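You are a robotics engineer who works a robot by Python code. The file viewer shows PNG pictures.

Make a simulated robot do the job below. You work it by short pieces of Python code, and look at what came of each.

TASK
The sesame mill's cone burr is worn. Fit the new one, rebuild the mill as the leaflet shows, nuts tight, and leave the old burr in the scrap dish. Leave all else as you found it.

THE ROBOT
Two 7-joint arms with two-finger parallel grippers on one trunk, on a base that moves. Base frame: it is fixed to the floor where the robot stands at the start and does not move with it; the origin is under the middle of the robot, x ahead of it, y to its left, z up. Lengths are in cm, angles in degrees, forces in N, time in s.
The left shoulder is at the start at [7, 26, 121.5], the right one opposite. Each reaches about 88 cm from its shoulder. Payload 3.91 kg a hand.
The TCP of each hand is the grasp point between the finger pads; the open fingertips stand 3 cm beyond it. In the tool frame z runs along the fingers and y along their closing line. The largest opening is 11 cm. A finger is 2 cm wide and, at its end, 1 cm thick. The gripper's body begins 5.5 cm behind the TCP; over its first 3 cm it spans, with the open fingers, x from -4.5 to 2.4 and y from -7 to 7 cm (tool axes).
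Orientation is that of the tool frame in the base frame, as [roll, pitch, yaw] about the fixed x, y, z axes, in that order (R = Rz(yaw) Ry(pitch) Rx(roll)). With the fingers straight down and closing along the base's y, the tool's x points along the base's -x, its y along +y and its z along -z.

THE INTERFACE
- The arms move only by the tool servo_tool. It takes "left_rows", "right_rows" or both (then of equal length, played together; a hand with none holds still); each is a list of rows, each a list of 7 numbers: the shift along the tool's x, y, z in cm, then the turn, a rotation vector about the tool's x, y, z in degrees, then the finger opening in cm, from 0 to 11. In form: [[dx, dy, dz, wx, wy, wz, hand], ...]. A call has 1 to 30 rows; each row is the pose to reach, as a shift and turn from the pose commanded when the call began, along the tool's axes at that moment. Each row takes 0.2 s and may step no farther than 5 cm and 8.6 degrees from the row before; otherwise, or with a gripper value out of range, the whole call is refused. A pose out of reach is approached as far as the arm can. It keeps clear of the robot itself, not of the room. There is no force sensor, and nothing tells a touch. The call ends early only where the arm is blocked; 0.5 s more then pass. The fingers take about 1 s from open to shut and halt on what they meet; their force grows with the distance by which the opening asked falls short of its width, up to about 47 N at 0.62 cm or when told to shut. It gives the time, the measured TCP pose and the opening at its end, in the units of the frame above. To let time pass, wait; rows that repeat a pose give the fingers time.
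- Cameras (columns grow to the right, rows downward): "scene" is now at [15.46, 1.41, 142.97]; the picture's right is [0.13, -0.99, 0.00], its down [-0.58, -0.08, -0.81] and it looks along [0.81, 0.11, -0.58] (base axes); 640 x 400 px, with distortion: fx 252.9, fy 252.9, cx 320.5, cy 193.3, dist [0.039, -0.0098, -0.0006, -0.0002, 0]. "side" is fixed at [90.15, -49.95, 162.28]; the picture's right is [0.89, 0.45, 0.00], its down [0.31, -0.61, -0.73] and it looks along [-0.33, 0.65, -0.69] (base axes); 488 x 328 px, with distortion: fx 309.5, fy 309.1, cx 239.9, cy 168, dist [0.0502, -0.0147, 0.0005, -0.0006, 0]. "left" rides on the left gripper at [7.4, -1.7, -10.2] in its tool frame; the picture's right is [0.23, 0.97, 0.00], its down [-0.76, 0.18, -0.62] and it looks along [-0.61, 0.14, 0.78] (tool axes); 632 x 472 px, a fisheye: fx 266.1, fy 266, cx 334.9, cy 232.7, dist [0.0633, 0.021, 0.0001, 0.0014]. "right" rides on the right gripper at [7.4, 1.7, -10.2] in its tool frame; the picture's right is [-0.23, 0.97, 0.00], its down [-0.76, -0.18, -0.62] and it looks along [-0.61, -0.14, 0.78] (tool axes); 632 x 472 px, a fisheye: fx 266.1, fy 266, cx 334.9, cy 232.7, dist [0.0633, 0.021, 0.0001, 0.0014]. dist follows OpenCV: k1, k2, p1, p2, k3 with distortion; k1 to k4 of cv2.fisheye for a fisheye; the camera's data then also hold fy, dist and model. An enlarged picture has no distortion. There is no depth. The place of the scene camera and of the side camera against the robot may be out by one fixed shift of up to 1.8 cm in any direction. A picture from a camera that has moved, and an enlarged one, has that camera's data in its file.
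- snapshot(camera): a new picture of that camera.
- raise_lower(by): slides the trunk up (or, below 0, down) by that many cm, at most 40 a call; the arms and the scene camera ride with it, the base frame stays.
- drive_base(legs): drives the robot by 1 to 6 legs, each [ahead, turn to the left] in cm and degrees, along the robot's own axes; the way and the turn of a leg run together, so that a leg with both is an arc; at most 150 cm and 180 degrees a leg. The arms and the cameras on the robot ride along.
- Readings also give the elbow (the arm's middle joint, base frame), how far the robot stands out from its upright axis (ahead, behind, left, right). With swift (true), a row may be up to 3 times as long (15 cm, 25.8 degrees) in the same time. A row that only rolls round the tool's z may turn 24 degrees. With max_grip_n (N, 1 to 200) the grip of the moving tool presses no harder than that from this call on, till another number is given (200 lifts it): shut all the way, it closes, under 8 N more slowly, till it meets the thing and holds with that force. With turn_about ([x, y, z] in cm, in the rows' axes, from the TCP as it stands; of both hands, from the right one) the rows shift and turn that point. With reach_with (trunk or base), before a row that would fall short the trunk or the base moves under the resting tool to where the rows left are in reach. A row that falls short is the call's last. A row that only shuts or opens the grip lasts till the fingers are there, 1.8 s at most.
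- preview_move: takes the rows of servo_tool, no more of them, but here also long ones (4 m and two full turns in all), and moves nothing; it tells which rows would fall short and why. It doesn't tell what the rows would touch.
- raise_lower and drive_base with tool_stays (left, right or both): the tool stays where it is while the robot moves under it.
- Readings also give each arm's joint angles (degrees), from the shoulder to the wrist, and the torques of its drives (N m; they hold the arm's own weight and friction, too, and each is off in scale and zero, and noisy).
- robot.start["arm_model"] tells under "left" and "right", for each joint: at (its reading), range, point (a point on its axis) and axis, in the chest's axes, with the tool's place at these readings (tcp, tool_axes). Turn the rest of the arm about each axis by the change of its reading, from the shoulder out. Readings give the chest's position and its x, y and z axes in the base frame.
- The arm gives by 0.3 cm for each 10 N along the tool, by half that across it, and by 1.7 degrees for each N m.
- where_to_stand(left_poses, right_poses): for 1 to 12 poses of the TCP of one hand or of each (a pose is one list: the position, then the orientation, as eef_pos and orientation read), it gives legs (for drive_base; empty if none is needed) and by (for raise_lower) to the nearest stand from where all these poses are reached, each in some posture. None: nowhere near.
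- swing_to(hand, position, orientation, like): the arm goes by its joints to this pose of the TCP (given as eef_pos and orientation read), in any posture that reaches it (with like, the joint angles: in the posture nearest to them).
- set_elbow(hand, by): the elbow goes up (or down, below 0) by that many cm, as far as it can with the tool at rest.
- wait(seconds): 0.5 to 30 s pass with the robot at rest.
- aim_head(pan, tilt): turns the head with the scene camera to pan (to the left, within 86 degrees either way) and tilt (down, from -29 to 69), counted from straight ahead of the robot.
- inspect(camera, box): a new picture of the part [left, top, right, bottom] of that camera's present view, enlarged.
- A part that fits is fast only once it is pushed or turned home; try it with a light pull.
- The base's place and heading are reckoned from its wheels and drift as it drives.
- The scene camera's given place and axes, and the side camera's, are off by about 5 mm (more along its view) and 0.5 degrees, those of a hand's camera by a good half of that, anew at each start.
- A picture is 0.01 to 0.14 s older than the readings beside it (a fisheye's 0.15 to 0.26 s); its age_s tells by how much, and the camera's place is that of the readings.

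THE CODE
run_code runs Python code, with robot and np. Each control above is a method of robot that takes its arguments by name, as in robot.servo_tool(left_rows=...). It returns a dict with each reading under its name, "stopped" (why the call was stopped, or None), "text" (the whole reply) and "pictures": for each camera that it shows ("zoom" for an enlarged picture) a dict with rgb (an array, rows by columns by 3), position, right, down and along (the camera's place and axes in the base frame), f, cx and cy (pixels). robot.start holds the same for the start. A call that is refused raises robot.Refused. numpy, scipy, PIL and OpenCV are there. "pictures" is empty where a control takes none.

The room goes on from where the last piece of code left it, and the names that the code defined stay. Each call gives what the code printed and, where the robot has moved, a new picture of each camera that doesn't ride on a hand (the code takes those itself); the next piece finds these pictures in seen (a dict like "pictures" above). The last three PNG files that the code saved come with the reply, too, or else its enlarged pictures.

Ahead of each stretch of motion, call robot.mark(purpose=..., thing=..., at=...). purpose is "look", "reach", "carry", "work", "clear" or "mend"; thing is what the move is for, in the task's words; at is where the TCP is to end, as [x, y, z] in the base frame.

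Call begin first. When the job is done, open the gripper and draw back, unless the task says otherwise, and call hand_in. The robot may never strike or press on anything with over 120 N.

Request:
begin()

```text
The code runs in /workdir/runs/start0.
t: 0.0
left_eef_pos: [56.18, 29.04, 113.74]
left_orientation: [-180.0, 0.2, -180.0]
left_gripper_width: 11.0
left_joint angles: [125.2, 29.7, -117.2, 87.3, -83.6, 30.4, 141.9]
left_joint torques: [20.58, -2.5, 8.44, -4.18, -0.05, 0.12, 0.17]
left_elbow: [35.8, 42.27, 140.08]
right_eef_pos: [36.51, -12.72, 114.06]
right_orientation: [179.9, 0.0, -179.8]
right_gripper_width: 11.01
right_joint angles: [120.1, 21.7, -83.0, 131.6, -83.6, 32.7, -156.4]
right_joint torques: [15.65, -0.88, 6.15, -3.67, 0.02, 0.06, -0.05]
right_elbow: [38.03, -37.2, 139.96]
trunk travel left (down, up): [-72.5, 21.5]
robot x, y, heading: [0.04, 0.2, -0.4]
stands out: [61.6, 28.4, 50.6, 43.9]
chest position: [0.09, 0.09, 121.45]
chest axes: [[1.0, 0.0, -0.0002], [0.0, 1.0, -0.0001], [0.0002, 0.0001, 1.0]]
head pan, tilt: [7.7, 35.6]
at 0 s; pictures: scene, side
```

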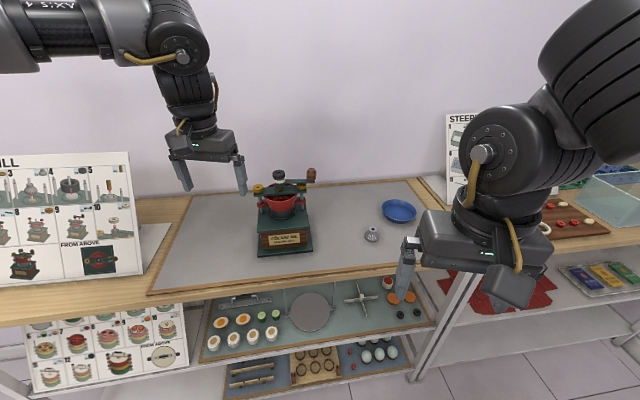

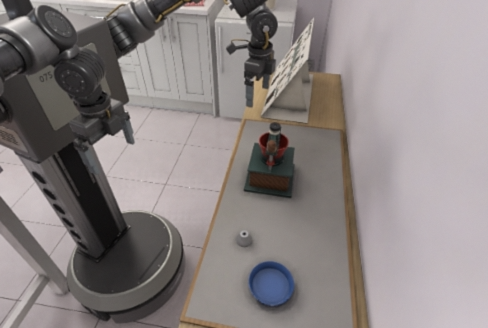

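```python
import json
from PIL import Image
print(robot.start.keys())
print(robot.start['arm_model'])
r=robot.inspect(camera='scene',box=[0,140,160,290])
print(r['text'])
Image.fromarray(r['pictures']['zoom']['rgb']).save('a.png')
r=robot.inspect(camera='scene',box=[235,160,335,265])
Image.fromarray(r['pictures']['zoom']['rgb']).save('b.png')
r=robot.inspect(camera='side',box=[230,110,310,200])
Image.fromarray(r['pictures']['zoom']['rgb']).save('c.png')
```

```text
dict_keys(['stopped', 'text', 't', 'left_eef_pos', 'left_orientation', 'left_gripper_width', 'left_joint angles', 'left_joint torques', 'left_elbow', 'right_eef_pos', 'right_orientation', 'right_gripper_width', 'right_joint angles', 'right_joint torques', 'right_elbow', 'trunk travel left (down, up)', 'robot x, y, heading', 'stands out', 'chest position', 'chest axes', 'head pan, tilt', 'pictures', 'arm_model'])
{'left': {'at': [125.24, 29.74, -117.23, 87.29, -83.65, 30.4, 141.91], 'range': [[-66.0, 170.0], [-23.0, 147.0], [-147.0, 147.0], [2.0, 144.0], [-84.0, 84.0], [-115.0, 115.0], [-172.0, 172.0]], 'point': [[6.98, 18.77, 0.01], [6.98, 26.01, 0.01], [15.03, 31.64, 5.7], [35.74, 42.39, 18.6], [53.1, 26.68, 17.96], [56.19, 29.1, 11.28], [56.19, 29.1, 5.78]], 'axis': [[0.0, -1.0, -0.0001], [-0.5771, 0.0, 0.8166], [-0.7091, -0.4961, -0.5011], [0.3278, 0.3973, -0.8571], [-0.6787, -0.532, -0.5062], [-0.6169, 0.7871, -0.0001], [-0.0002, 0.0, 1.0]], 'slides': [False, False, False, False, False, False, False], 'tcp': [56.19, 29.1, -7.72], 'tool_axes': [[-1.0, 0.0001, -0.0002], [0.0001, 1.0, 0.0], [0.0002, 0.0, -1.0]]}, 'right': {'at': [120.09, 21.66, -82.97, 131.57, -83.59, 32.67, -156.42], 'range': [[-66.0, 170.0], [-23.0, 147.0], [-147.0, 147.0], [2.0, 144.0], [-84.0, 84.0], [-115.0, 115.0], [-172.0, 172.0]], 'point':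 [[6.98, -18.79, 0.01], [6.98, -26.02, 0.01], [16.11, -30.21, 5.3], [38.19, -37.13, 18.54], [32.64, -14.39, 18.08], [36.48, -12.7, 11.55], [36.49, -12.69, 6.05]], 'axis': [[0.0, -1.0, -0.0001], [0.5016, 0.0, -0.8651], [0.804, -0.3691, 0.4662], [-0.5369, -0.1139, 0.8359], [0.7711, 0.3358, 0.541], [-0.4001, 0.9165, 0.0013], [0.0007, 0.0018, -1.0]], 'slides': [False, False, False, False, False, False, False], 'tcp': [36.5, -12.67, -7.45], 'tool_axes': [[-1.0, -0.0001, -0.0007], [-0.0001, 1.0, 0.0018], [0.0007, 0.0018, -1.0]]}}
2.69 times; it has an f, cx and cy of its own
at 0 s; pictures: a.png, b.png, c.png
```

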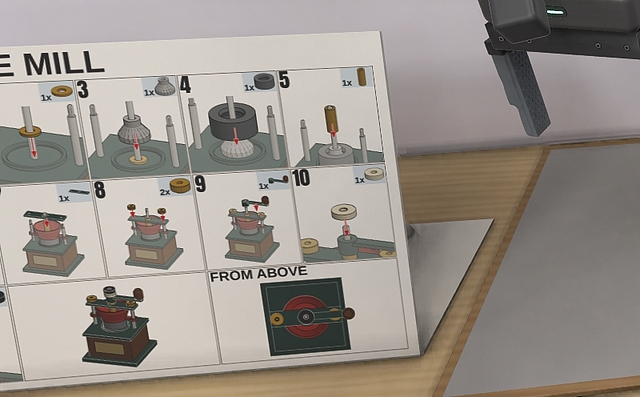

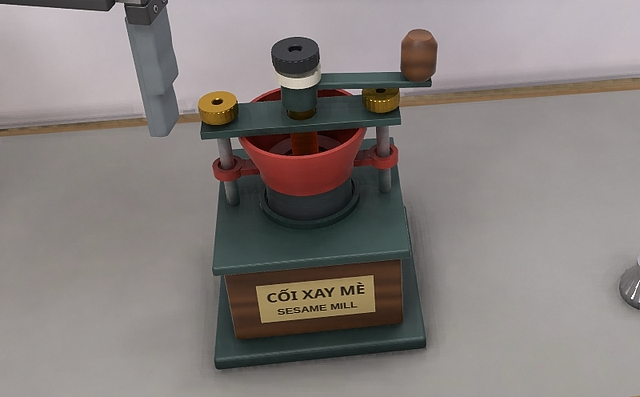

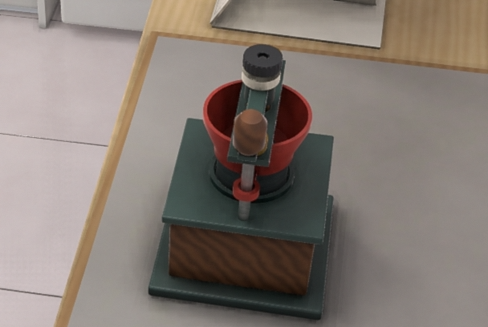

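```python
robot.mark(purpose='look',thing='leaflet',at=robot.start['left_eef_pos'])
r=robot.aim_head(pan=40,tilt=33)
print(r['text'])
```

```text
t: 1.4
left_eef_pos: [56.19, 29.04, 113.74]
left_orientation: [-180.0, 0.2, -180.0]
left_gripper_width: 11.0
left_joint angles: [125.2, 29.7, -117.2, 87.3, -83.6, 30.4, 141.9]
left_joint torques: [20.7, -3.61, 8.07, -4.4, 0.09, 0.15, 0.19]
left_elbow: [35.8, 42.27, 140.08]
right_eef_pos: [36.51, -12.71, 114.06]
right_orientation: [179.9, 0.0, -179.8]
right_gripper_width: 11.01
right_joint angles: [120.1, 21.7, -83.0, 131.6, -83.6, 32.7, -156.4]
right_joint torques: [15.59, -0.77, 6.03, -3.64, -0.01, 0.09, -0.08]
right_elbow: [38.03, -37.2, 139.96]
trunk travel left (down, up): [-72.5, 21.5]
robot x, y, heading: [0.04, 0.2, -0.4]
stands out: [61.6, 28.4, 50.6, 43.9]
chest position: [0.09, 0.09, 121.45]
chest axes: [[1.0, 0.0, -0.0002], [0.0, 1.0, -0.0001], [0.0002, 0.0001, 1.0]]
head pan, tilt: [40.0, 33.1]
at 1 s; pictures: scene, side
```

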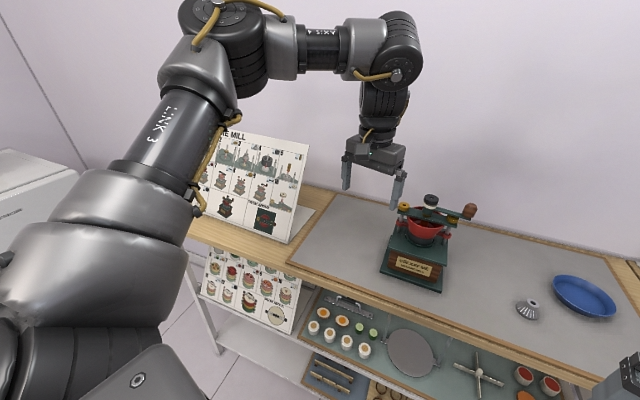

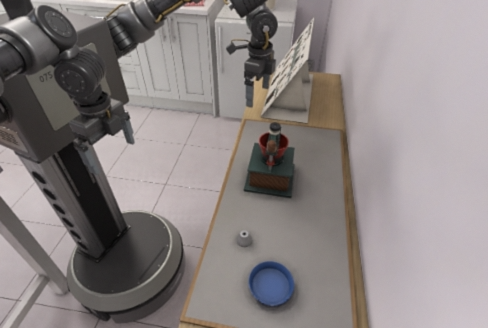

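```python
def sv(p,n): Image.fromarray(p['rgb']).save(n)
def zoom(cam,box,n=None):
    r=robot.inspect(camera=cam,box=[float(b) for b in box]); p=r['pictures']['zoom']
    if n: sv(p,n)
    return p
def snap(cam,n=None):
    r=robot.snapshot(camera=cam); p=r['pictures'][cam]
    if n: sv(p,n)
    return p
zoom('scene',[180,120,320,250],'a.png')
p=snap('left','b.png'); print({k:v for k,v in p.items() if k!='rgb'})
snap('right','c.png')
```

```text
{'position': array([ 48.85,  27.37, 124.06]), 'right': array([-2.268e-01,  9.740e-01, -1.000e-04]), 'down': array([0.7617, 0.1774, 0.6231]), 'along': array([ 0.607 ,  0.1412, -0.7821]), 'f': 266.1, 'cx': 334.9, 'cy': 232.7, 'fy': 266.0, 'dist': array([0.0633, 0.021 , 0.0001, 0.0014]), 'model': 'fisheye', 'age_s': 0.227}
at 1 s; pictures: a.png, b.png, c.png
```

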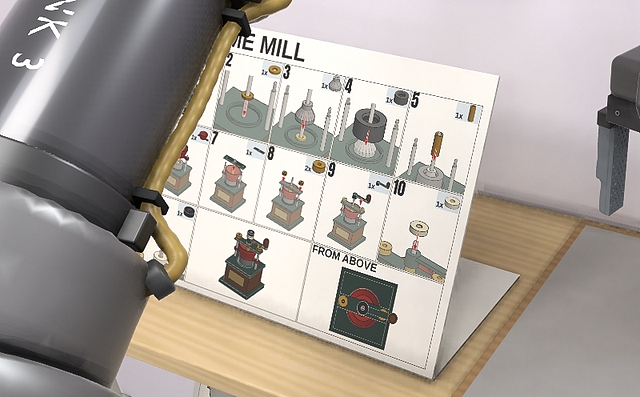

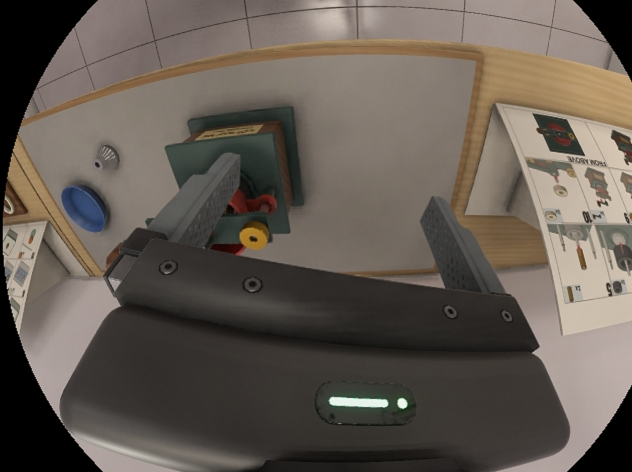

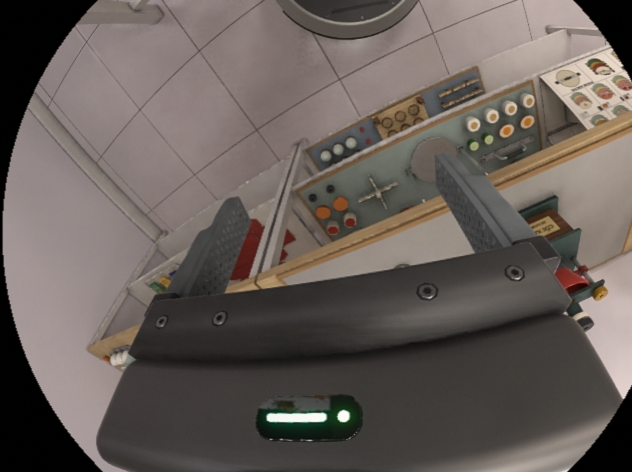

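```python
zoom('scene',[210,135,270,175],'a.png')
zoom('scene',[255,140,315,185],'b.png')
zoom('scene',[200,162,265,205],'c.png')
```

```text
at 1 s; pictures: a.png, b.png, c.png
```

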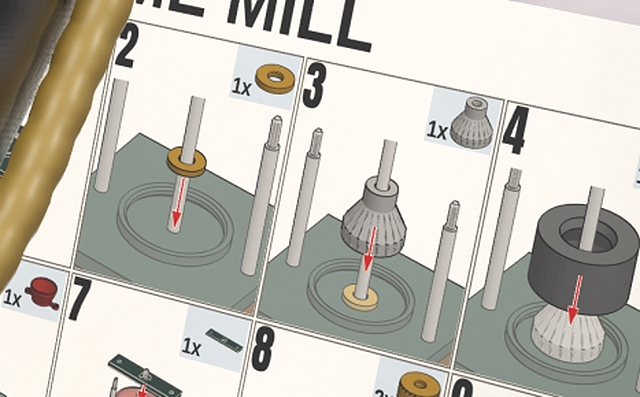

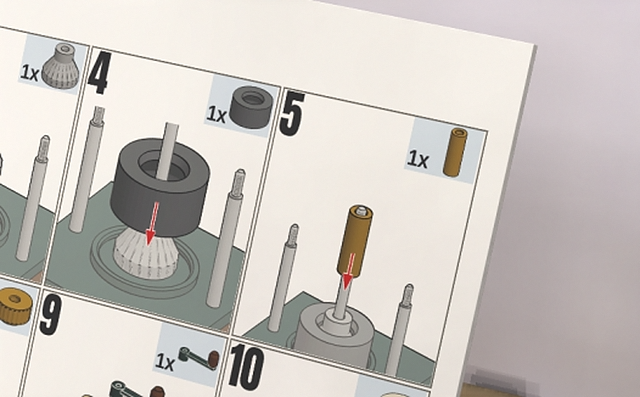

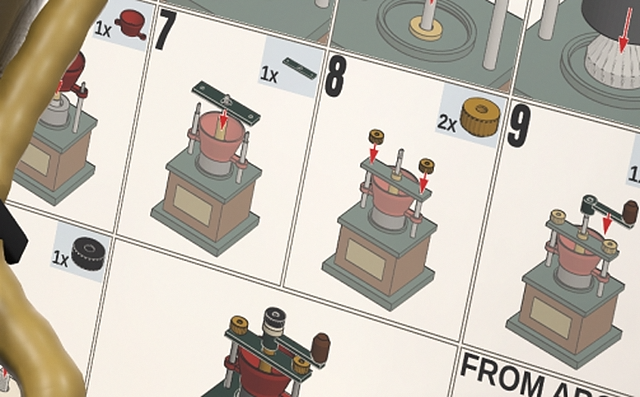

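```python
zoom('scene',[245,170,305,215],'a.png')
zoom('scene',[195,188,255,228],'b.png')
zoom('scene',[238,198,298,242],'c.png')
```

```text
at 1 s; pictures: a.png, b.png, c.png
```

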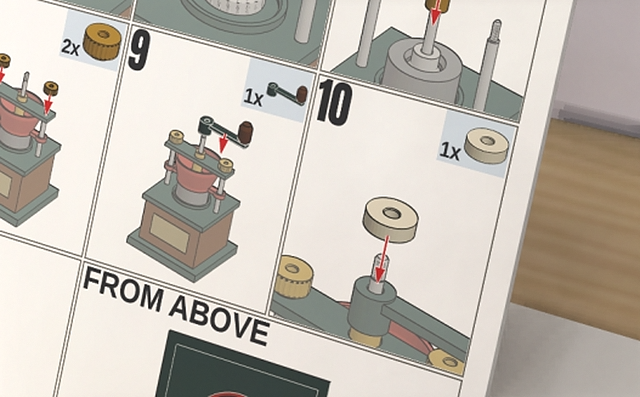

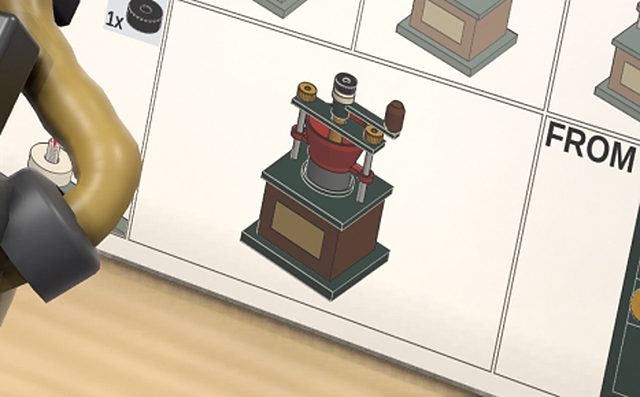

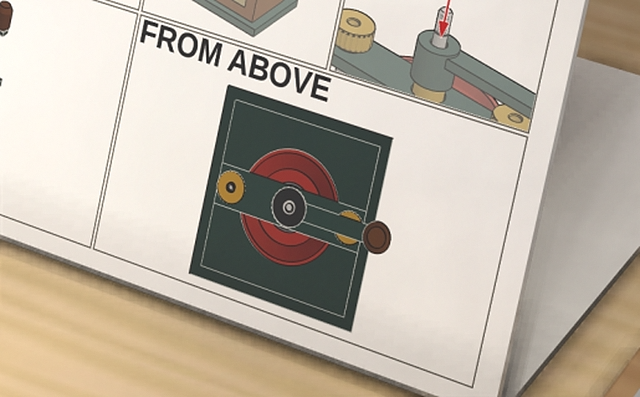

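```python
import cv2
from scipy.spatial.transform import Rotation as Rot
from scipy.optimize import least_squares
np.set_printoptions(precision=2,suppress=True,linewidth=150)
def meta(p): return {k:v for k,v in p.items() if k!='rgb'}
def Rc(p): return np.stack([p['right'],p['down'],p['along']],1)
def ray(p,uv):
    uv=np.array(uv,float).reshape(-1,1,2)
    K=np.array([[p['f'],0,p['cx']],[0,p.get('fy',p['f']),p['cy']],[0,0,1]])
    if p.get('model')=='fisheye': n=cv2.fisheye.undistortPoints(uv,K,np.array(p['dist'],float)).reshape(2)
    elif 'dist' in p and p['dist'] is not None: n=cv2.undistortPoints(uv,K,np.array(p['dist'],float)).reshape(2)
    else: n=np.array([(uv[0,0,0]-K[0,2])/K[0,0],(uv[0,0,1]-K[1,2])/K[1,1]])
    d=Rc(p)@np.array([n[0],n[1],1]); return np.array(p['position'],float),d/np.linalg.norm(d)
def proj(p,X):
    X=np.array(X,float).reshape(-1,3); c=(X-p['position'])@Rc(p)
    K=np.array([[p['f'],0,p['cx']],[0,p.get('fy',p['f']),p['cy']],[0,0,1]])
    if p.get('model')=='fisheye':
        r=np.hypot(c[:,0],c[:,1]); th=np.arctan2(r,c[:,2]); k=p['dist']
        td=th*(1+k[0]*th**2+k[1]*th**4+k[2]*th**6+k[3]*th**8); s=td/np.maximum(r,1e-9)
        return np.stack([K[0,0]*c[:,0]*s+K[0,2],K[1,1]*c[:,1]*s+K[1,2]],1)
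    d=np.array(p['dist'],float) if 'dist' in p and p['dist'] is not None else np.zeros(5)
    return cv2.projectPoints(c.reshape(-1,1,3),np.zeros(3),np.zeros(3),K,d)[0].reshape(-1,2)
def tri(*obs):
    A=np.zeros((3,3));b=np.zeros(3);rs=[ray(p,uv) for p,uv in obs]
    for o,d in rs:
        M=np.eye(3)-np.outer(d,d);A+=M;b+=M@o
    X=np.linalg.solve(A,b)
    return X,[round(float(np.linalg.norm(np.cross(X-o,d))),2) for o,d in rs]
def onz(p,uv,z):
    o,d=ray(p,uv); return o+d*(z-o[2])/d[2]
S0=zoom('scene',[385,185,485,255],'a.png'); print(meta(S0))
D0=zoom('side',[245,115,300,175],'b.png'); print(meta(D0))
L0=zoom('left',[150,90,330,270],'c.png'); print(meta(L0))
```

```text
{'position': array([ 13.24,   6.89, 143.45]), 'right': array([ 0.64, -0.77, -0.  ]), 'down': array([-0.42, -0.35, -0.84]), 'along': array([ 0.64,  0.54, -0.55]), 'f': 1440.0, 'cx': -324.9, 'cy': 46.9, 'age_s': 0.105}
{'position': array([ 90.15, -49.95, 162.28]), 'right': array([0.89, 0.45, 0.  ]), 'down': array([ 0.31, -0.61, -0.73]), 'along': array([-0.33,  0.65, -0.69]), 'f': 1690.8, 'cx': 66.0, 'cy': 289.3, 'age_s': 0.102}
{'position': array([ 48.85,  27.37, 124.06]), 'right': array([-0.23,  0.97, -0.  ]), 'down': array([0.76, 0.18, 0.62]), 'along': array([ 0.61,  0.14, -0.78]), 'f': 742.2, 'cx': 645.5, 'cy': 505.0, 'age_s': 0.227}
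at 1 s; pictures: a.png, b.png, c.png
```

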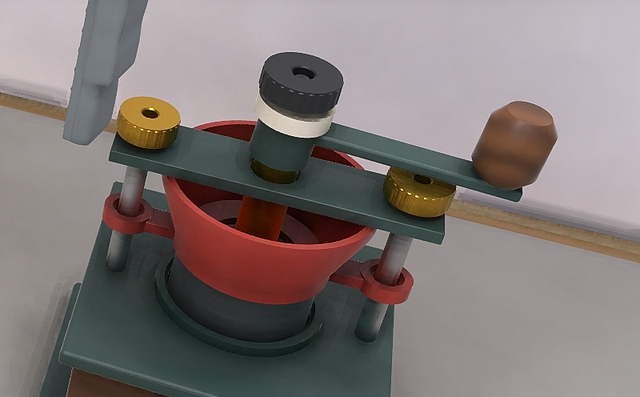

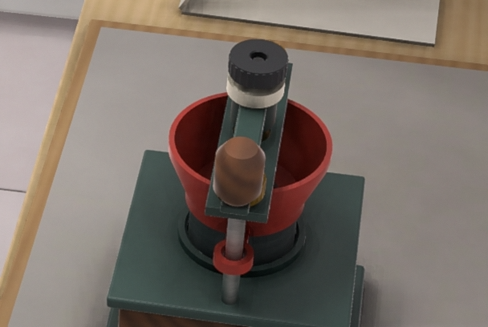

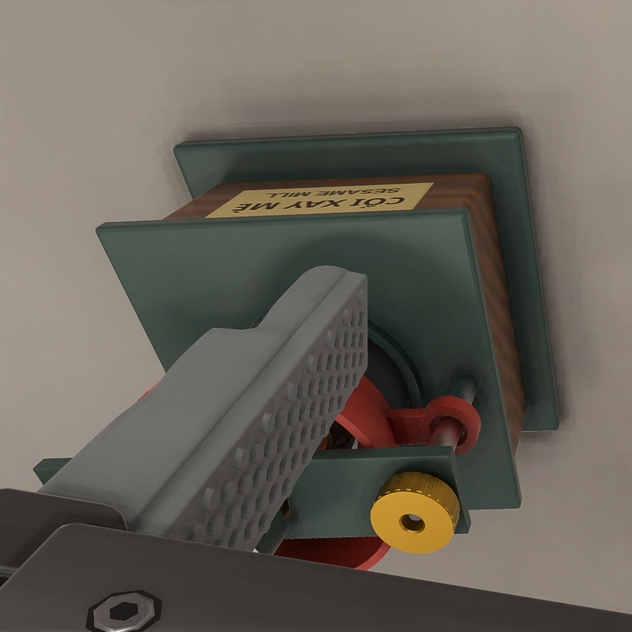

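```python
print('topnut',tri((S0,(303,73)),(D0,(258,56))))
print('Lnut',tri((S0,(149,113)),(L0,(412,521))))
print('plate FL',tri((S0,(61,351)),(L0,(468,211))),tri((D0,(146,151)),(L0,(468,211))),tri((D0,(146,151)),(S0,(61,351))))
print('plate FR',tri((D0,(107,303)),(L0,(97,227))))
print('knob',tri((S0,(527,113)),(D0,(240,148))))
S1=zoom('scene',[500,260,630,340],'a.png')
D1=zoom('side',[215,215,315,315],'b.png')
L1=zoom('left',[50,130,140,240],'c.png')
```

```text
topnut (array([ 66.6 ,  18.53, 110.83]), [0.11, 0.11])
Lnut (array([ 64.34,  23.67, 107.34]), [0.31, 0.31])
plate FL (array([57.92, 23.14, 98.7 ]), [0.3, 0.3]) (array([58.19, 23.41, 98.04]), [0.28, 0.28]) (array([58.56, 23.12, 98.4 ]), [0.07, 0.07])
plate FR (array([61.74, 10.76, 97.75]), [0.23, 0.23])
knob (array([ 68.81,  10.78, 111.14]), [0.07, 0.07])
at 1 s; pictures: a.png, b.png, c.png
```

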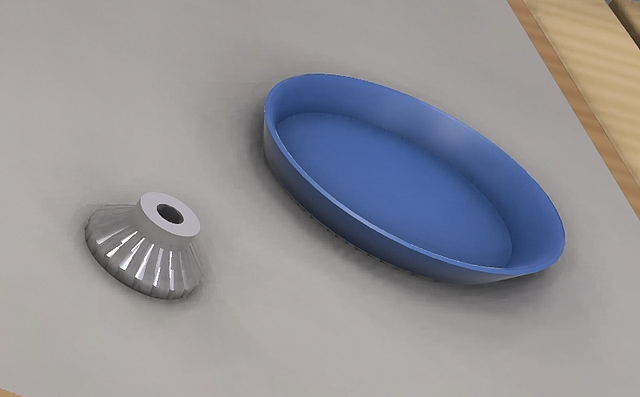

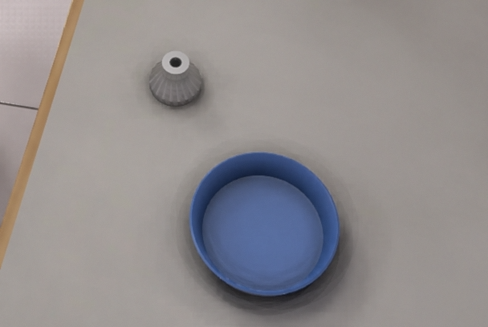

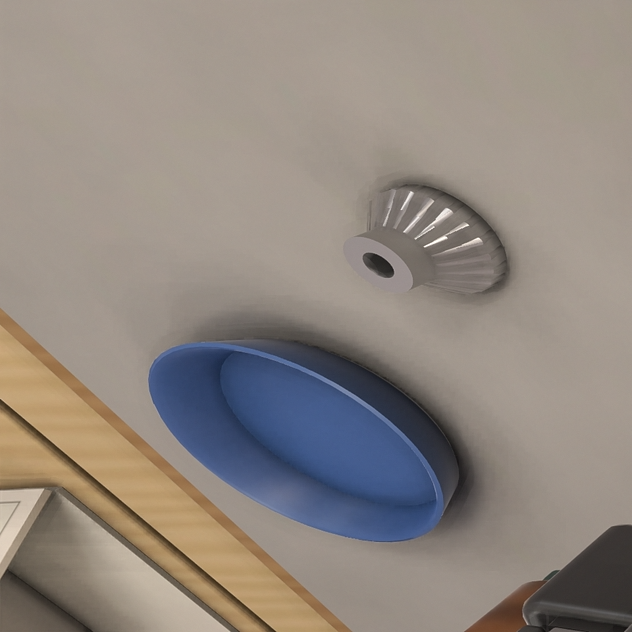

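```python
print('burr top',tri((S1,(170,213)),(D1,(175.5,62))),tri((S1,(170,213)),(L1,(378,264))),tri((D1,(175.5,62)),(L1,(378,264))))
print('base FL',tri((L0,(520,129)),(S0,(20,396))))
sc=snap('scene'); sd=snap('side'); lf=snap('left')
print('mat FL',tri((sc,(289,262)),(sd,(243,120))),tri((sc,(289,262)),(lf,(475,59))),tri((sd,(243,120)),(lf,(475,59))))
print('mat BL',tri((sc,(336,194)),(sd,(341,131))))
zoom('scene',[360,230,480,310],'a.png')
zoom('side',[235,135,305,205],'b.png')
zoom('left',[400,20,520,140],'c.png')
```

```text
burr top (array([69.45, -6.54, 92.52]), [0.06, 0.06]) (array([69.01, -6.41, 92.4 ]), [0.37, 0.37]) (array([69.1 , -6.29, 92.01]), [0.26, 0.26])
base FL (array([55.58, 24.05, 97.27]), [0.67, 0.67])
mat FL (array([44.15, 43.97, 90.16]), [0.08, 0.08]) (array([44.75, 44.58, 89.21]), [0.12, 0.12]) (array([44.67, 43.57, 90.57]), [0.35, 0.35])
mat BL (array([81.06, 55.86, 88.89]), [0.08, 0.08])
at 1 s; pictures: a.png, b.png, c.png
```

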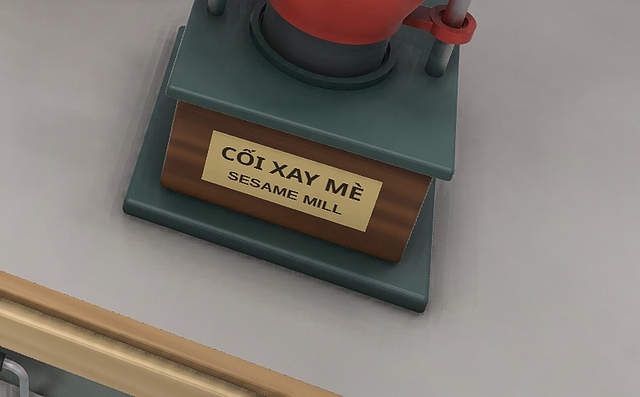

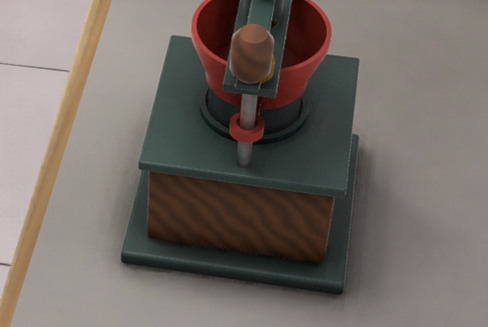

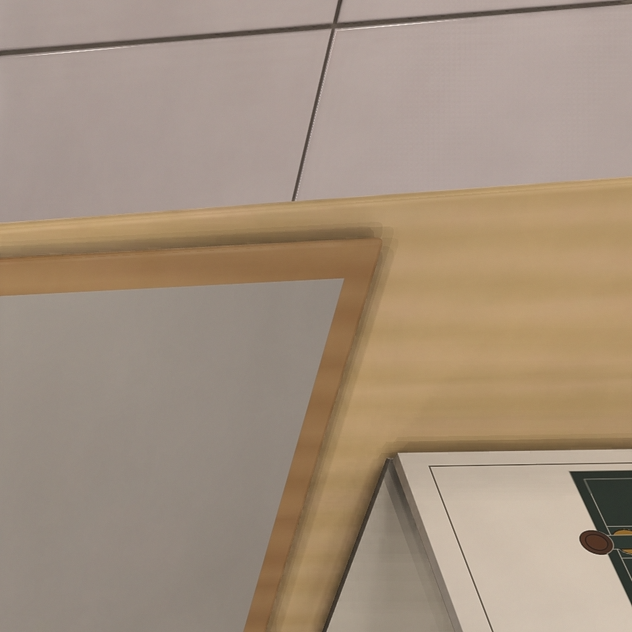

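```python
AM=robot.start['arm_model']
def fk(side,q,full=False):
    m=AM[side]; R=np.eye(3); t=np.zeros(3); pts=[];axs=[]
    for i in range(7):
        p=np.array(m['point'][i]); a=np.array(m['axis'][i]); a=a/np.linalg.norm(a)
        pts.append(R@p+t); axs.append(R@a)
        Ri=Rot.from_rotvec(a*np.radians(q[i]-m['at'][i])).as_matrix()
        t=t+R@(p-Ri@p); R=R@Ri
    P=R@np.array(m['tcp'])+t; Q=R@np.array(m['tool_axes']).T
    return (P,Q,np.array(pts),np.array(axs)) if full else (P,Q)
def Rdown(yaw,tilt=0):
    # yaw: heading of the tool's +x (camera side); tilt>0: hand leans away from camera side
    c,s=np.cos(np.radians(yaw)),np.sin(np.radians(yaw))
    R=np.array([[c,s,0],[s,-c,0],[0,0,-1.]])
    return R@Rot.from_euler('y',tilt,degrees=True).as_matrix()
def ikbest(side,P,R,q0=None):
    m=AM[side]; rg=np.array(m['range']); q0=np.array(m['at']) if q0 is None else np.array(q0)
    mid=rg.mean(1); half=(rg[:,1]-rg[:,0])/2
    def f(q):
        p,Q=fk(side,q)
        return np.r_[(p-P)*3,np.degrees(Rot.from_matrix(Q@R.T).as_rotvec()),0.5*((q-mid)/half)[:6]**4]
    s=least_squares(f,np.clip(q0,rg[:,0]+1,rg[:,1]-1),bounds=(rg[:,0],rg[:,1]))
    return s.x,np.linalg.norm(s.fun[:6])
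print(Rdown(180), Rdown(180,30))
for zc in (121.5,131,140):
  for name,P in (('nut',(54,0,113)),('above',(54,0,120)),('burr',(54,0,103)),('mat1',(48,15,92.7)),('mat2',(62,26,92.7))):
    q,e=ikbest('left',np.array(P)-[0,0,zc],Rdown(120))
    print(zc,name,q.round(0),round(e,2),(fk('left',q,True)[2][3]+[0,0,zc]).round(0))
```

```text
[[-1.  0.  0.]
 [ 0.  1.  0.]
 [ 0.  0. -1.]] [[-0.87  0.   -0.5 ]
 [ 0.    1.    0.  ]
 [ 0.5   0.   -0.87]]
121.5 nut [ 128.   -6. -120.   79.  -63.   43.  115.] 0.01 [ 37.  19. 143.]
121.5 above [ 136.   -9. -125.   73.  -63.   55.  110.] 0.01 [ 34.  18. 147.]
121.5 burr [ 116.   -5. -118.   82.  -63.   29.  117.] 0.0 [ 41.  20. 136.]
121.5 mat1 [ 105.   19. -119.  110.  -63.    6.  119.] 0.0 [ 43.  36. 130.]
121.5 mat2 [ 101.   22. -122.   74.  -66.   18.   82.] 0.0 [ 43.  38. 127.]
131 nut [ 116.   -5. -118.   82.  -63.   30.  117.] 0.0 [ 41.  20. 146.]
131 above [ 125.   -6. -120.   80.  -63.   40.  116.] 0.0 [ 39.  20. 151.]
131 burr [ 103.   -5. -118.   79.  -64.   18.  115.] 0.0 [ 44.  20. 138.]
131 mat1 [  91.   18. -118.  102.  -63.   -5.  113.] 0.0 [ 44.  35. 130.]
131 mat2 [  88.   21. -116.   65.  -65.   10.   77.] 0.0 [ 43.  37. 129.]
140 nut [ 104.   -5. -118.   80.  -64.   19.  116.] 0.0 [ 44.  20. 148.]
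140 above [ 114.   -5. -118.   82.  -63.   27.  117.] 0.0 [ 42.  20. 154.]
140 burr [  90.   -6. -116.   71.  -65.    9.  109.] 0.0 [ 44.  20. 139.]
140 mat1 [  77.   18. -113.   90.  -62.  -13.  102.] 0.0 [ 43.  35. 130.]
140 mat2 [  75.   17. -109.   49.  -63.    4.   65.] 0.0 [ 43.  34. 130.]
at 1 s; pictures: none, as the robot has not moved
```

```python
robot.mark(purpose='reach',thing='sesame mill',at=[56.2,29.0,113.7])
r=robot.drive_base(legs=[[15,18]],tool_stays='left')
print(r['text'])
r=robot.aim_head(pan=0,tilt=46)
last=r
```

```text
t: 5.4
left_eef_pos: [56.49, 28.9, 113.74]
left_orientation: [179.8, -0.1, 179.8]
left_gripper_width: 11.0
left_joint angles: [124.2, 18.1, -103.0, 106.5, -79.0, 30.6, 159.5]
left_joint torques: [19.28, 1.52, 8.3, -3.65, -0.03, 0.07, 0.19]
left_elbow: [40.41, 47.02, 141.74]
right_eef_pos: [53.57, 1.42, 114.0]
right_orientation: [180.0, -0.1, -162.1]
right_gripper_width: 11.01
right_joint angles: [119.9, 21.6, -82.9, 131.5, -83.8, 32.7, -156.8]
right_joint torques: [15.84, -0.73, 5.99, -3.65, -0.02, 0.08, -0.09]
right_elbow: [62.46, -21.32, 139.75]
trunk travel left (down, up): [-72.5, 21.5]
robot x, y, heading: [14.8, 2.1, 18.0]
stands out: [52.5, 28.4, 41.2, 44.0]
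chest position: [14.9, 2.18, 121.53]
chest axes: [[0.9524, 0.3048, -0.0001], [-0.3048, 0.9524, 0.0004], [0.0002, -0.0003, 1.0]]
head pan, tilt: [40.0, 33.1]
at 7 s; pictures: scene, side
```

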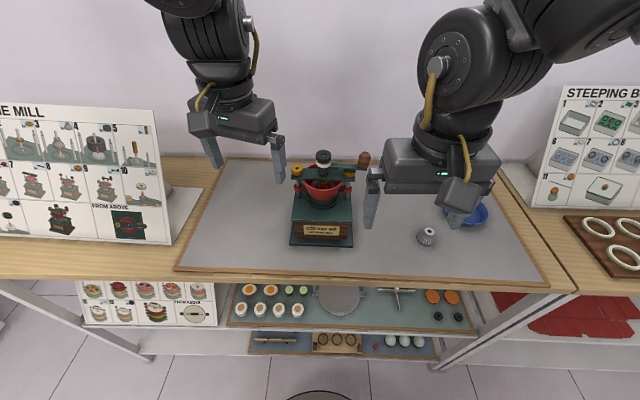

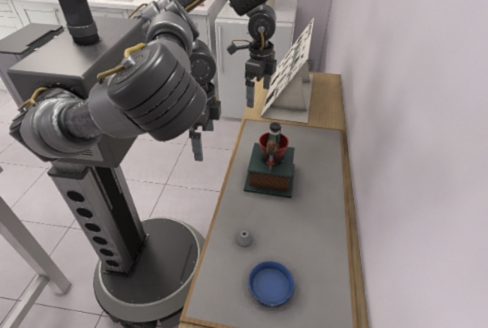

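```python
SA=zoom('scene',[280,140,380,215]); SB=zoom('scene',[280,190,380,255]); SC=zoom('scene',[400,195,500,260])
robot.mark(purpose='look',thing='leaflet',at=last['left_eef_pos'])
last=robot.aim_head(pan=20,tilt=44)
sc=snap('scene')
zoom('scene',[20,80,280,260],'a.png'); sv(SA,'b.png'); sv(SB,'c.png')
```

```text
at 8 s; pictures: scene, side, a.png, b.png, c.png
```

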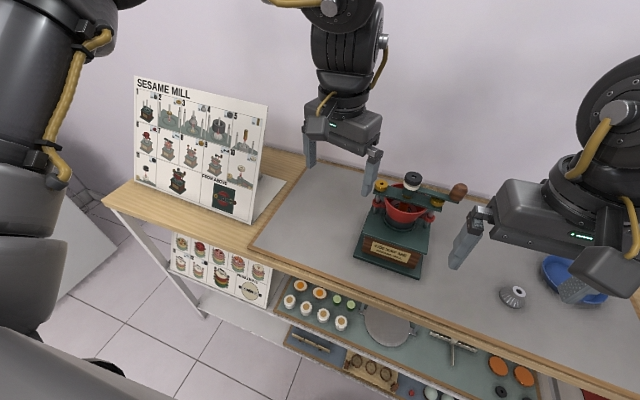

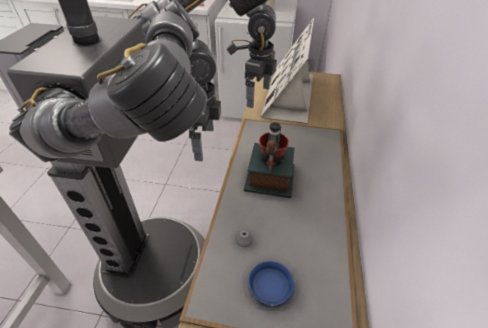

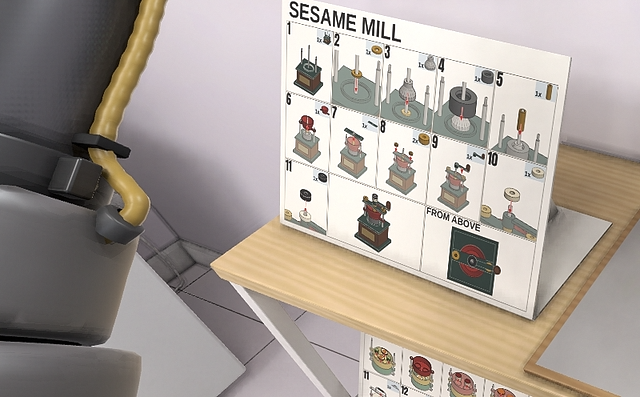

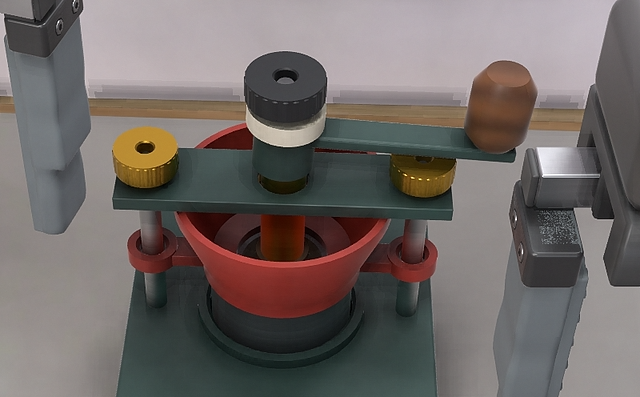

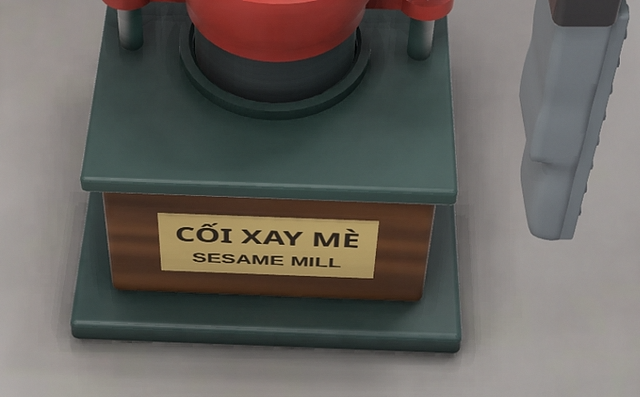

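```python
zoom('scene',[125,85,185,128],'a.png');zoom('scene',[125,120,185,162],'b.png');zoom('scene',[125,150,195,198],'c.png')
```

```text
at 8 s; pictures: a.png, b.png, c.png
```

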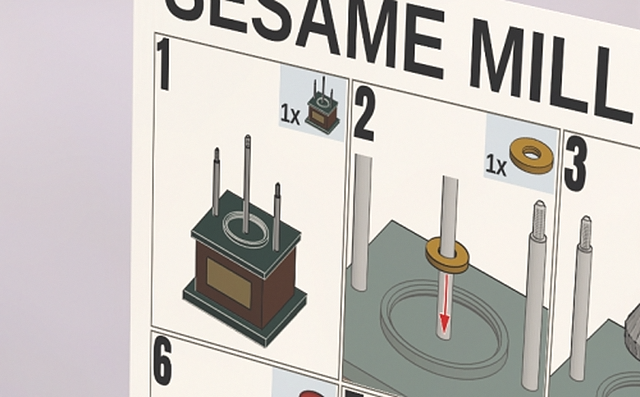

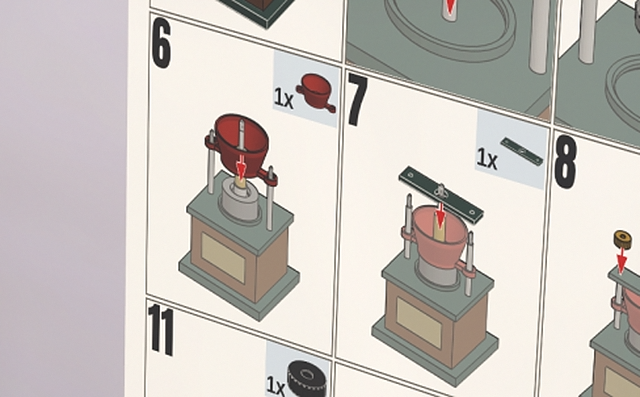

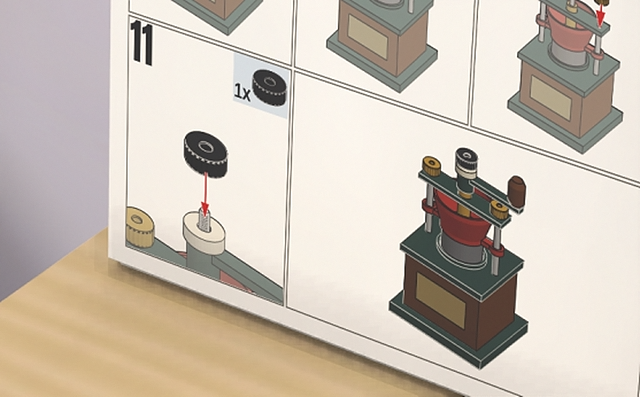

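```python
SD=zoom('scene',[365,165,475,240],'a.png')
lf1=snap('left','b.png'); rt1=snap('right','c.png')
```

```text
at 8 s; pictures: a.png, b.png, c.png
```

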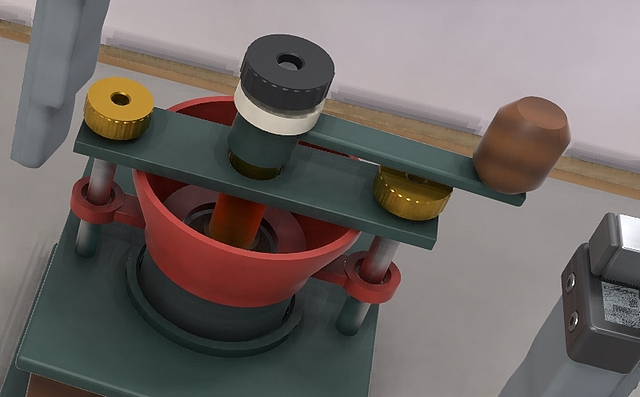

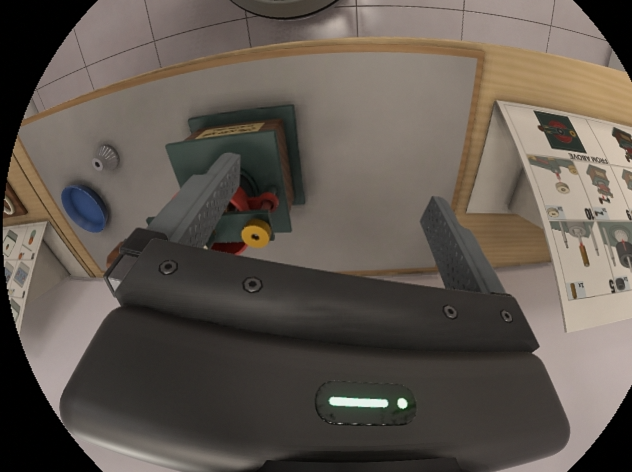

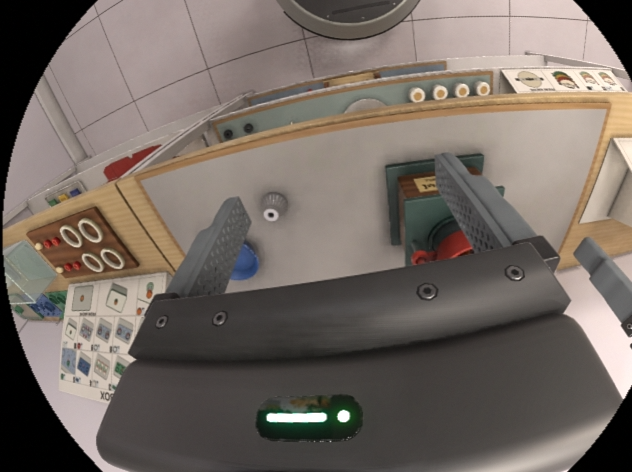

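```python
def Rread(o): return Rot.from_euler('xyz',o,degrees=True).as_matrix()
def yawof(R): return np.degrees(np.arctan2(R[1,0],R[0,0]))
cmd={}; par={}; LOG=[]
for s in ('left','right'):
    R=Rread(last[s+'_orientation']); cmd[s]=[np.array(last[s+'_eef_pos'],float),R]
    par[s]=np.r_[cmd[s][0],yawof(R)%360,0,11.0]
    print(s,par[s])
def dense(pts,blend):
    pts=[np.array(p,float) for p in pts]; out=[pts[0]]; seg=[0]
    def lin(a,b,k):
        for u in np.linspace(0,1,61)[1:]: out.append(a+(b-a)*u); seg.append(k)
    cur=pts[0]
    for i in range(1,len(pts)):
        if i<len(pts)-1 and blend>0:
            l0=np.linalg.norm(pts[i][:3]-pts[i-1][:3]); l1=np.linalg.norm(pts[i+1][:3]-pts[i][:3])
            f0=min(.5,blend/max(l0,1e-6)); f1=min(.5,blend/max(l1,1e-6))
            A=pts[i]+(pts[i-1]-pts[i])*f0; B=pts[i]+(pts[i+1]-pts[i])*f1
            lin(cur,A,i-1)
            for u in np.linspace(0,1,31)[1:]: out.append((1-u)**2*A+2*u*(1-u)*pts[i]+u*u*B); seg.append(i-1 if u<.5 else i)
            cur=B
        else: lin(cur,pts[i],i-1); cur=pts[i]
    return np.array(out),np.array(seg)
def plan(side,wps,v=3.5,w=8.0,blend=2.0,nmin=2):
    pts=[par[side]]+[np.array(p,float) for p in wps]
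    D,seg=dense(pts,blend); d=np.diff(D,axis=0)
    vv=np.array(v,float)*np.ones(len(wps))
    c=np.maximum.reduce([np.linalg.norm(d[:,:3],axis=1)/vv[seg[1:]],np.hypot(d[:,3],d[:,4])/w,np.abs(d[:,5])/3.0])+1e-9
    S=np.r_[0,np.cumsum(c)]; n=max(nmin,int(np.ceil(S[-1]+1.0-1e-6)))
    wt=np.ones(n)
    if n>=3: wt[0]=wt[-1]=.5
    u=np.cumsum(wt)/wt.sum()*S[-1]
    return np.stack([np.interp(u,S,D[:,k]) for k in range(6)],1)
def torows(side,Q):
    P0,R0=cmd[side]; rows=[]; prev=np.zeros(3)
    for q in Q:
        rv=Rot.from_matrix(R0.T@Rdown(q[3],q[4])).as_rotvec(); n=np.linalg.norm(rv)
        if n>1e-9:
            cands=[rv/n*(n+2*np.pi*k) for k in (-1,0,1)]; rv=min(cands,key=lambda x:np.linalg.norm(x-prev))
        prev=rv
        rows.append([float(x) for x in np.r_[R0.T@(q[:3]-P0),np.degrees(rv),np.clip(q[5],0,11)]])
    return rows
def status(r,side):
    P=np.array(r[side+'_eef_pos']); R=Rread(r[side+'_orientation'])
    e=P-cmd[side][0]; ew=np.degrees(Rot.from_matrix(R@cmd[side][1].T).as_rotvec())
    print(side,'t',r['t'],'pos',P,'err',e,'rot err',ew,'grip',r[side+'_gripper_width'],'stopped',r['stopped'])
    print('   q',r[side+'_joint angles'],'tau',r[side+'_joint torques'])
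def play(Qs,quiet=False,**kw):
    global last
    n=max(len(Q) for Q in Qs.values())
    Qs={s:np.vstack([Q]+[Q[-1:]]*(n-len(Q))) for s,Q in Qs.items()}
    k=int(np.ceil(n/30)); cuts=np.linspace(0,n,k+1).round().astype(int)
    for i0,i1 in zip(cuts[:-1],cuts[1:]):
        r=robot.servo_tool(**{s+'_rows':torows(s,Q[i0:i1]) for s,Q in Qs.items()},**kw); last=r
        for s,Q in Qs.items():
            q=Q[i1-1]; cmd[s]=[q[:3].copy(),Rdown(q[3],q[4])]; par[s]=q.copy()
            LOG.append((s,q.copy(),np.array(r[s+'_eef_pos']),Rread(r[s+'_orientation']),r[s+'_joint angles'],r[s+'_joint torques'],r[s+'_gripper_width']))
        if r['stopped']:
            print(r['text']); 
            for s in Qs: status(r,s)
            raise RuntimeError('stopped')
    if not quiet:
        for s in Qs: status(r,s)
    return r
def go(side,wps,v=3.5,w=8.0,blend=2.0,quiet=False,nmin=2,**kw):
    return play({side:plan(side,wps,v,w,blend,nmin)},quiet=quiet,**kw)
def prev(side,wps,**kw):
    Q=plan(side,wps,**kw); idx=np.unique(np.linspace(0,len(Q)-1,min(30,len(Q))).round().astype(int))
    r=robot.preview_move(**{side+'_rows':torows(side,Q[idx])}); print(r['text']); return r
print(meta(SA))
print(onz(SA,(286,76),110.8),onz(SD,(290,60),110.8),onz(SA,(145,148),107.3),onz(lf1,(255,237),107.3))
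prev('left',[[60,25,119,80,0,8],[66.6,18.5,119,-30,0,6],[66.6,18.5,116.5,-135,0,4.5]],w=20)
```

```text
left [ 56.5   28.92 113.73 179.6    0.    11.  ]
right [ 53.56   1.44 114.   197.9    0.    11.  ]
{'position': array([ 28.77,   6.76, 141.19]), 'right': array([ 0.31, -0.95,  0.  ]), 'down': array([-0.69, -0.22, -0.69]), 'along': array([ 0.66,  0.21, -0.72]), 'f': 1339.9, 'cx': 269.8, 'cy': 281.7, 'age_s': 0.108}
[ 66.92  18.37 110.8 ] [ 66.72  18.27 110.8 ] [ 65.28  23.57 107.3 ] [ 64.11  23.83 107.3 ]
every row is in reach
at 8 s; pictures: scene, side
```

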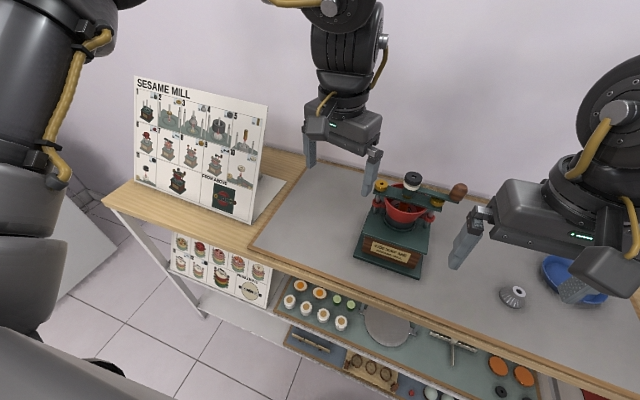

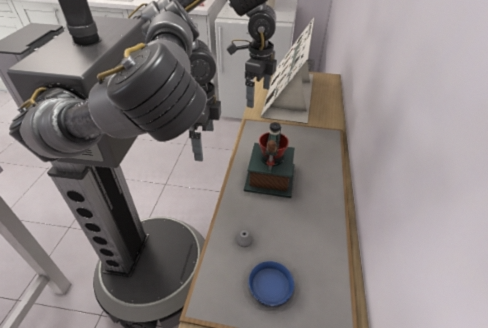

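```python
def toolpose(r,side): return np.array(r[side+'_eef_pos'],float),Rread(r[side+'_orientation'])
def zat(cam,X,half,n=None):
    p=snap(cam); u,v=proj(p,X)[0]
    H,W=p['rgb'].shape[:2]; hv=half if cam in('left','right') else half*H/W
    u=np.clip(u,half,W-half); v=np.clip(v,hv,H-hv)
    z=zoom(cam,[u-half,v-hv,u+half,v+hv],n)
    if cam in('left','right'): z['cmd']=(cmd[cam][0].copy(),cmd[cam][1].copy()); z['read']=toolpose(last,cam); z['grip']=last[cam+'_gripper_width']
    return z
robot.mark(purpose='reach',thing='top nut',at=[66.6,18.5,113.0])
V=[]
V.append((zat('left',[65,20,104],100),snap('left')))
go('left',[[60.5,24.5,118,95,0,9]],w=8.4)
V.append((zat('left',[66.6,18.5,107],100,'a.png'),snap('left')))
go('left',[[65,20,118.5,5,0,7]],w=8.4)
V.append((zat('left',[66.6,18.5,107],100,'b.png'),snap('left')))
go('left',[[66.6,18.5,117.5,-75,0,5.5]],w=8.4)
V.append((zat('left',[66.6,18.5,107],100,'c.png'),snap('left')))
```

```text
left t 10.9 pos [ 60.57  24.47 117.93] err [ 0.07 -0.03 -0.07] rot err [ 0.  -0.   0.1] grip 9.0 stopped None
   q [137.6, 5.3, -121.2, 94.9, -60.1, 45.1, 75.9] tau [17.59, 4.26, 6.33, -5.12, -0.06, 0.02, 0.29]
left t 13.8 pos [ 64.97  19.9  118.49] err [-0.03 -0.1  -0.01] rot err [0.09 0.11 0.1 ] grip 7.02 stopped None
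   q [140.2, -7.2, -132.8, 82.7, -45.2, 55.3, -9.6] tau [18.63, 5.47, 4.29, -7.16, -0.02, 0.08, 0.2]
left t 17.1 pos [ 66.46  18.4  117.45] err [-0.14 -0.1  -0.05] rot err [ 0.24 -0.14 -0.1 ] grip 5.49 stopped None
   q [137.3, -10.0, -131.8, 77.6, -48.2, 55.4, -91.8] tau [19.28, 7.76, 4.84, -6.29, -0.03, 0.03, 0.09]
at 17 s; pictures: scene, side, a.png, b.png, c.png
```

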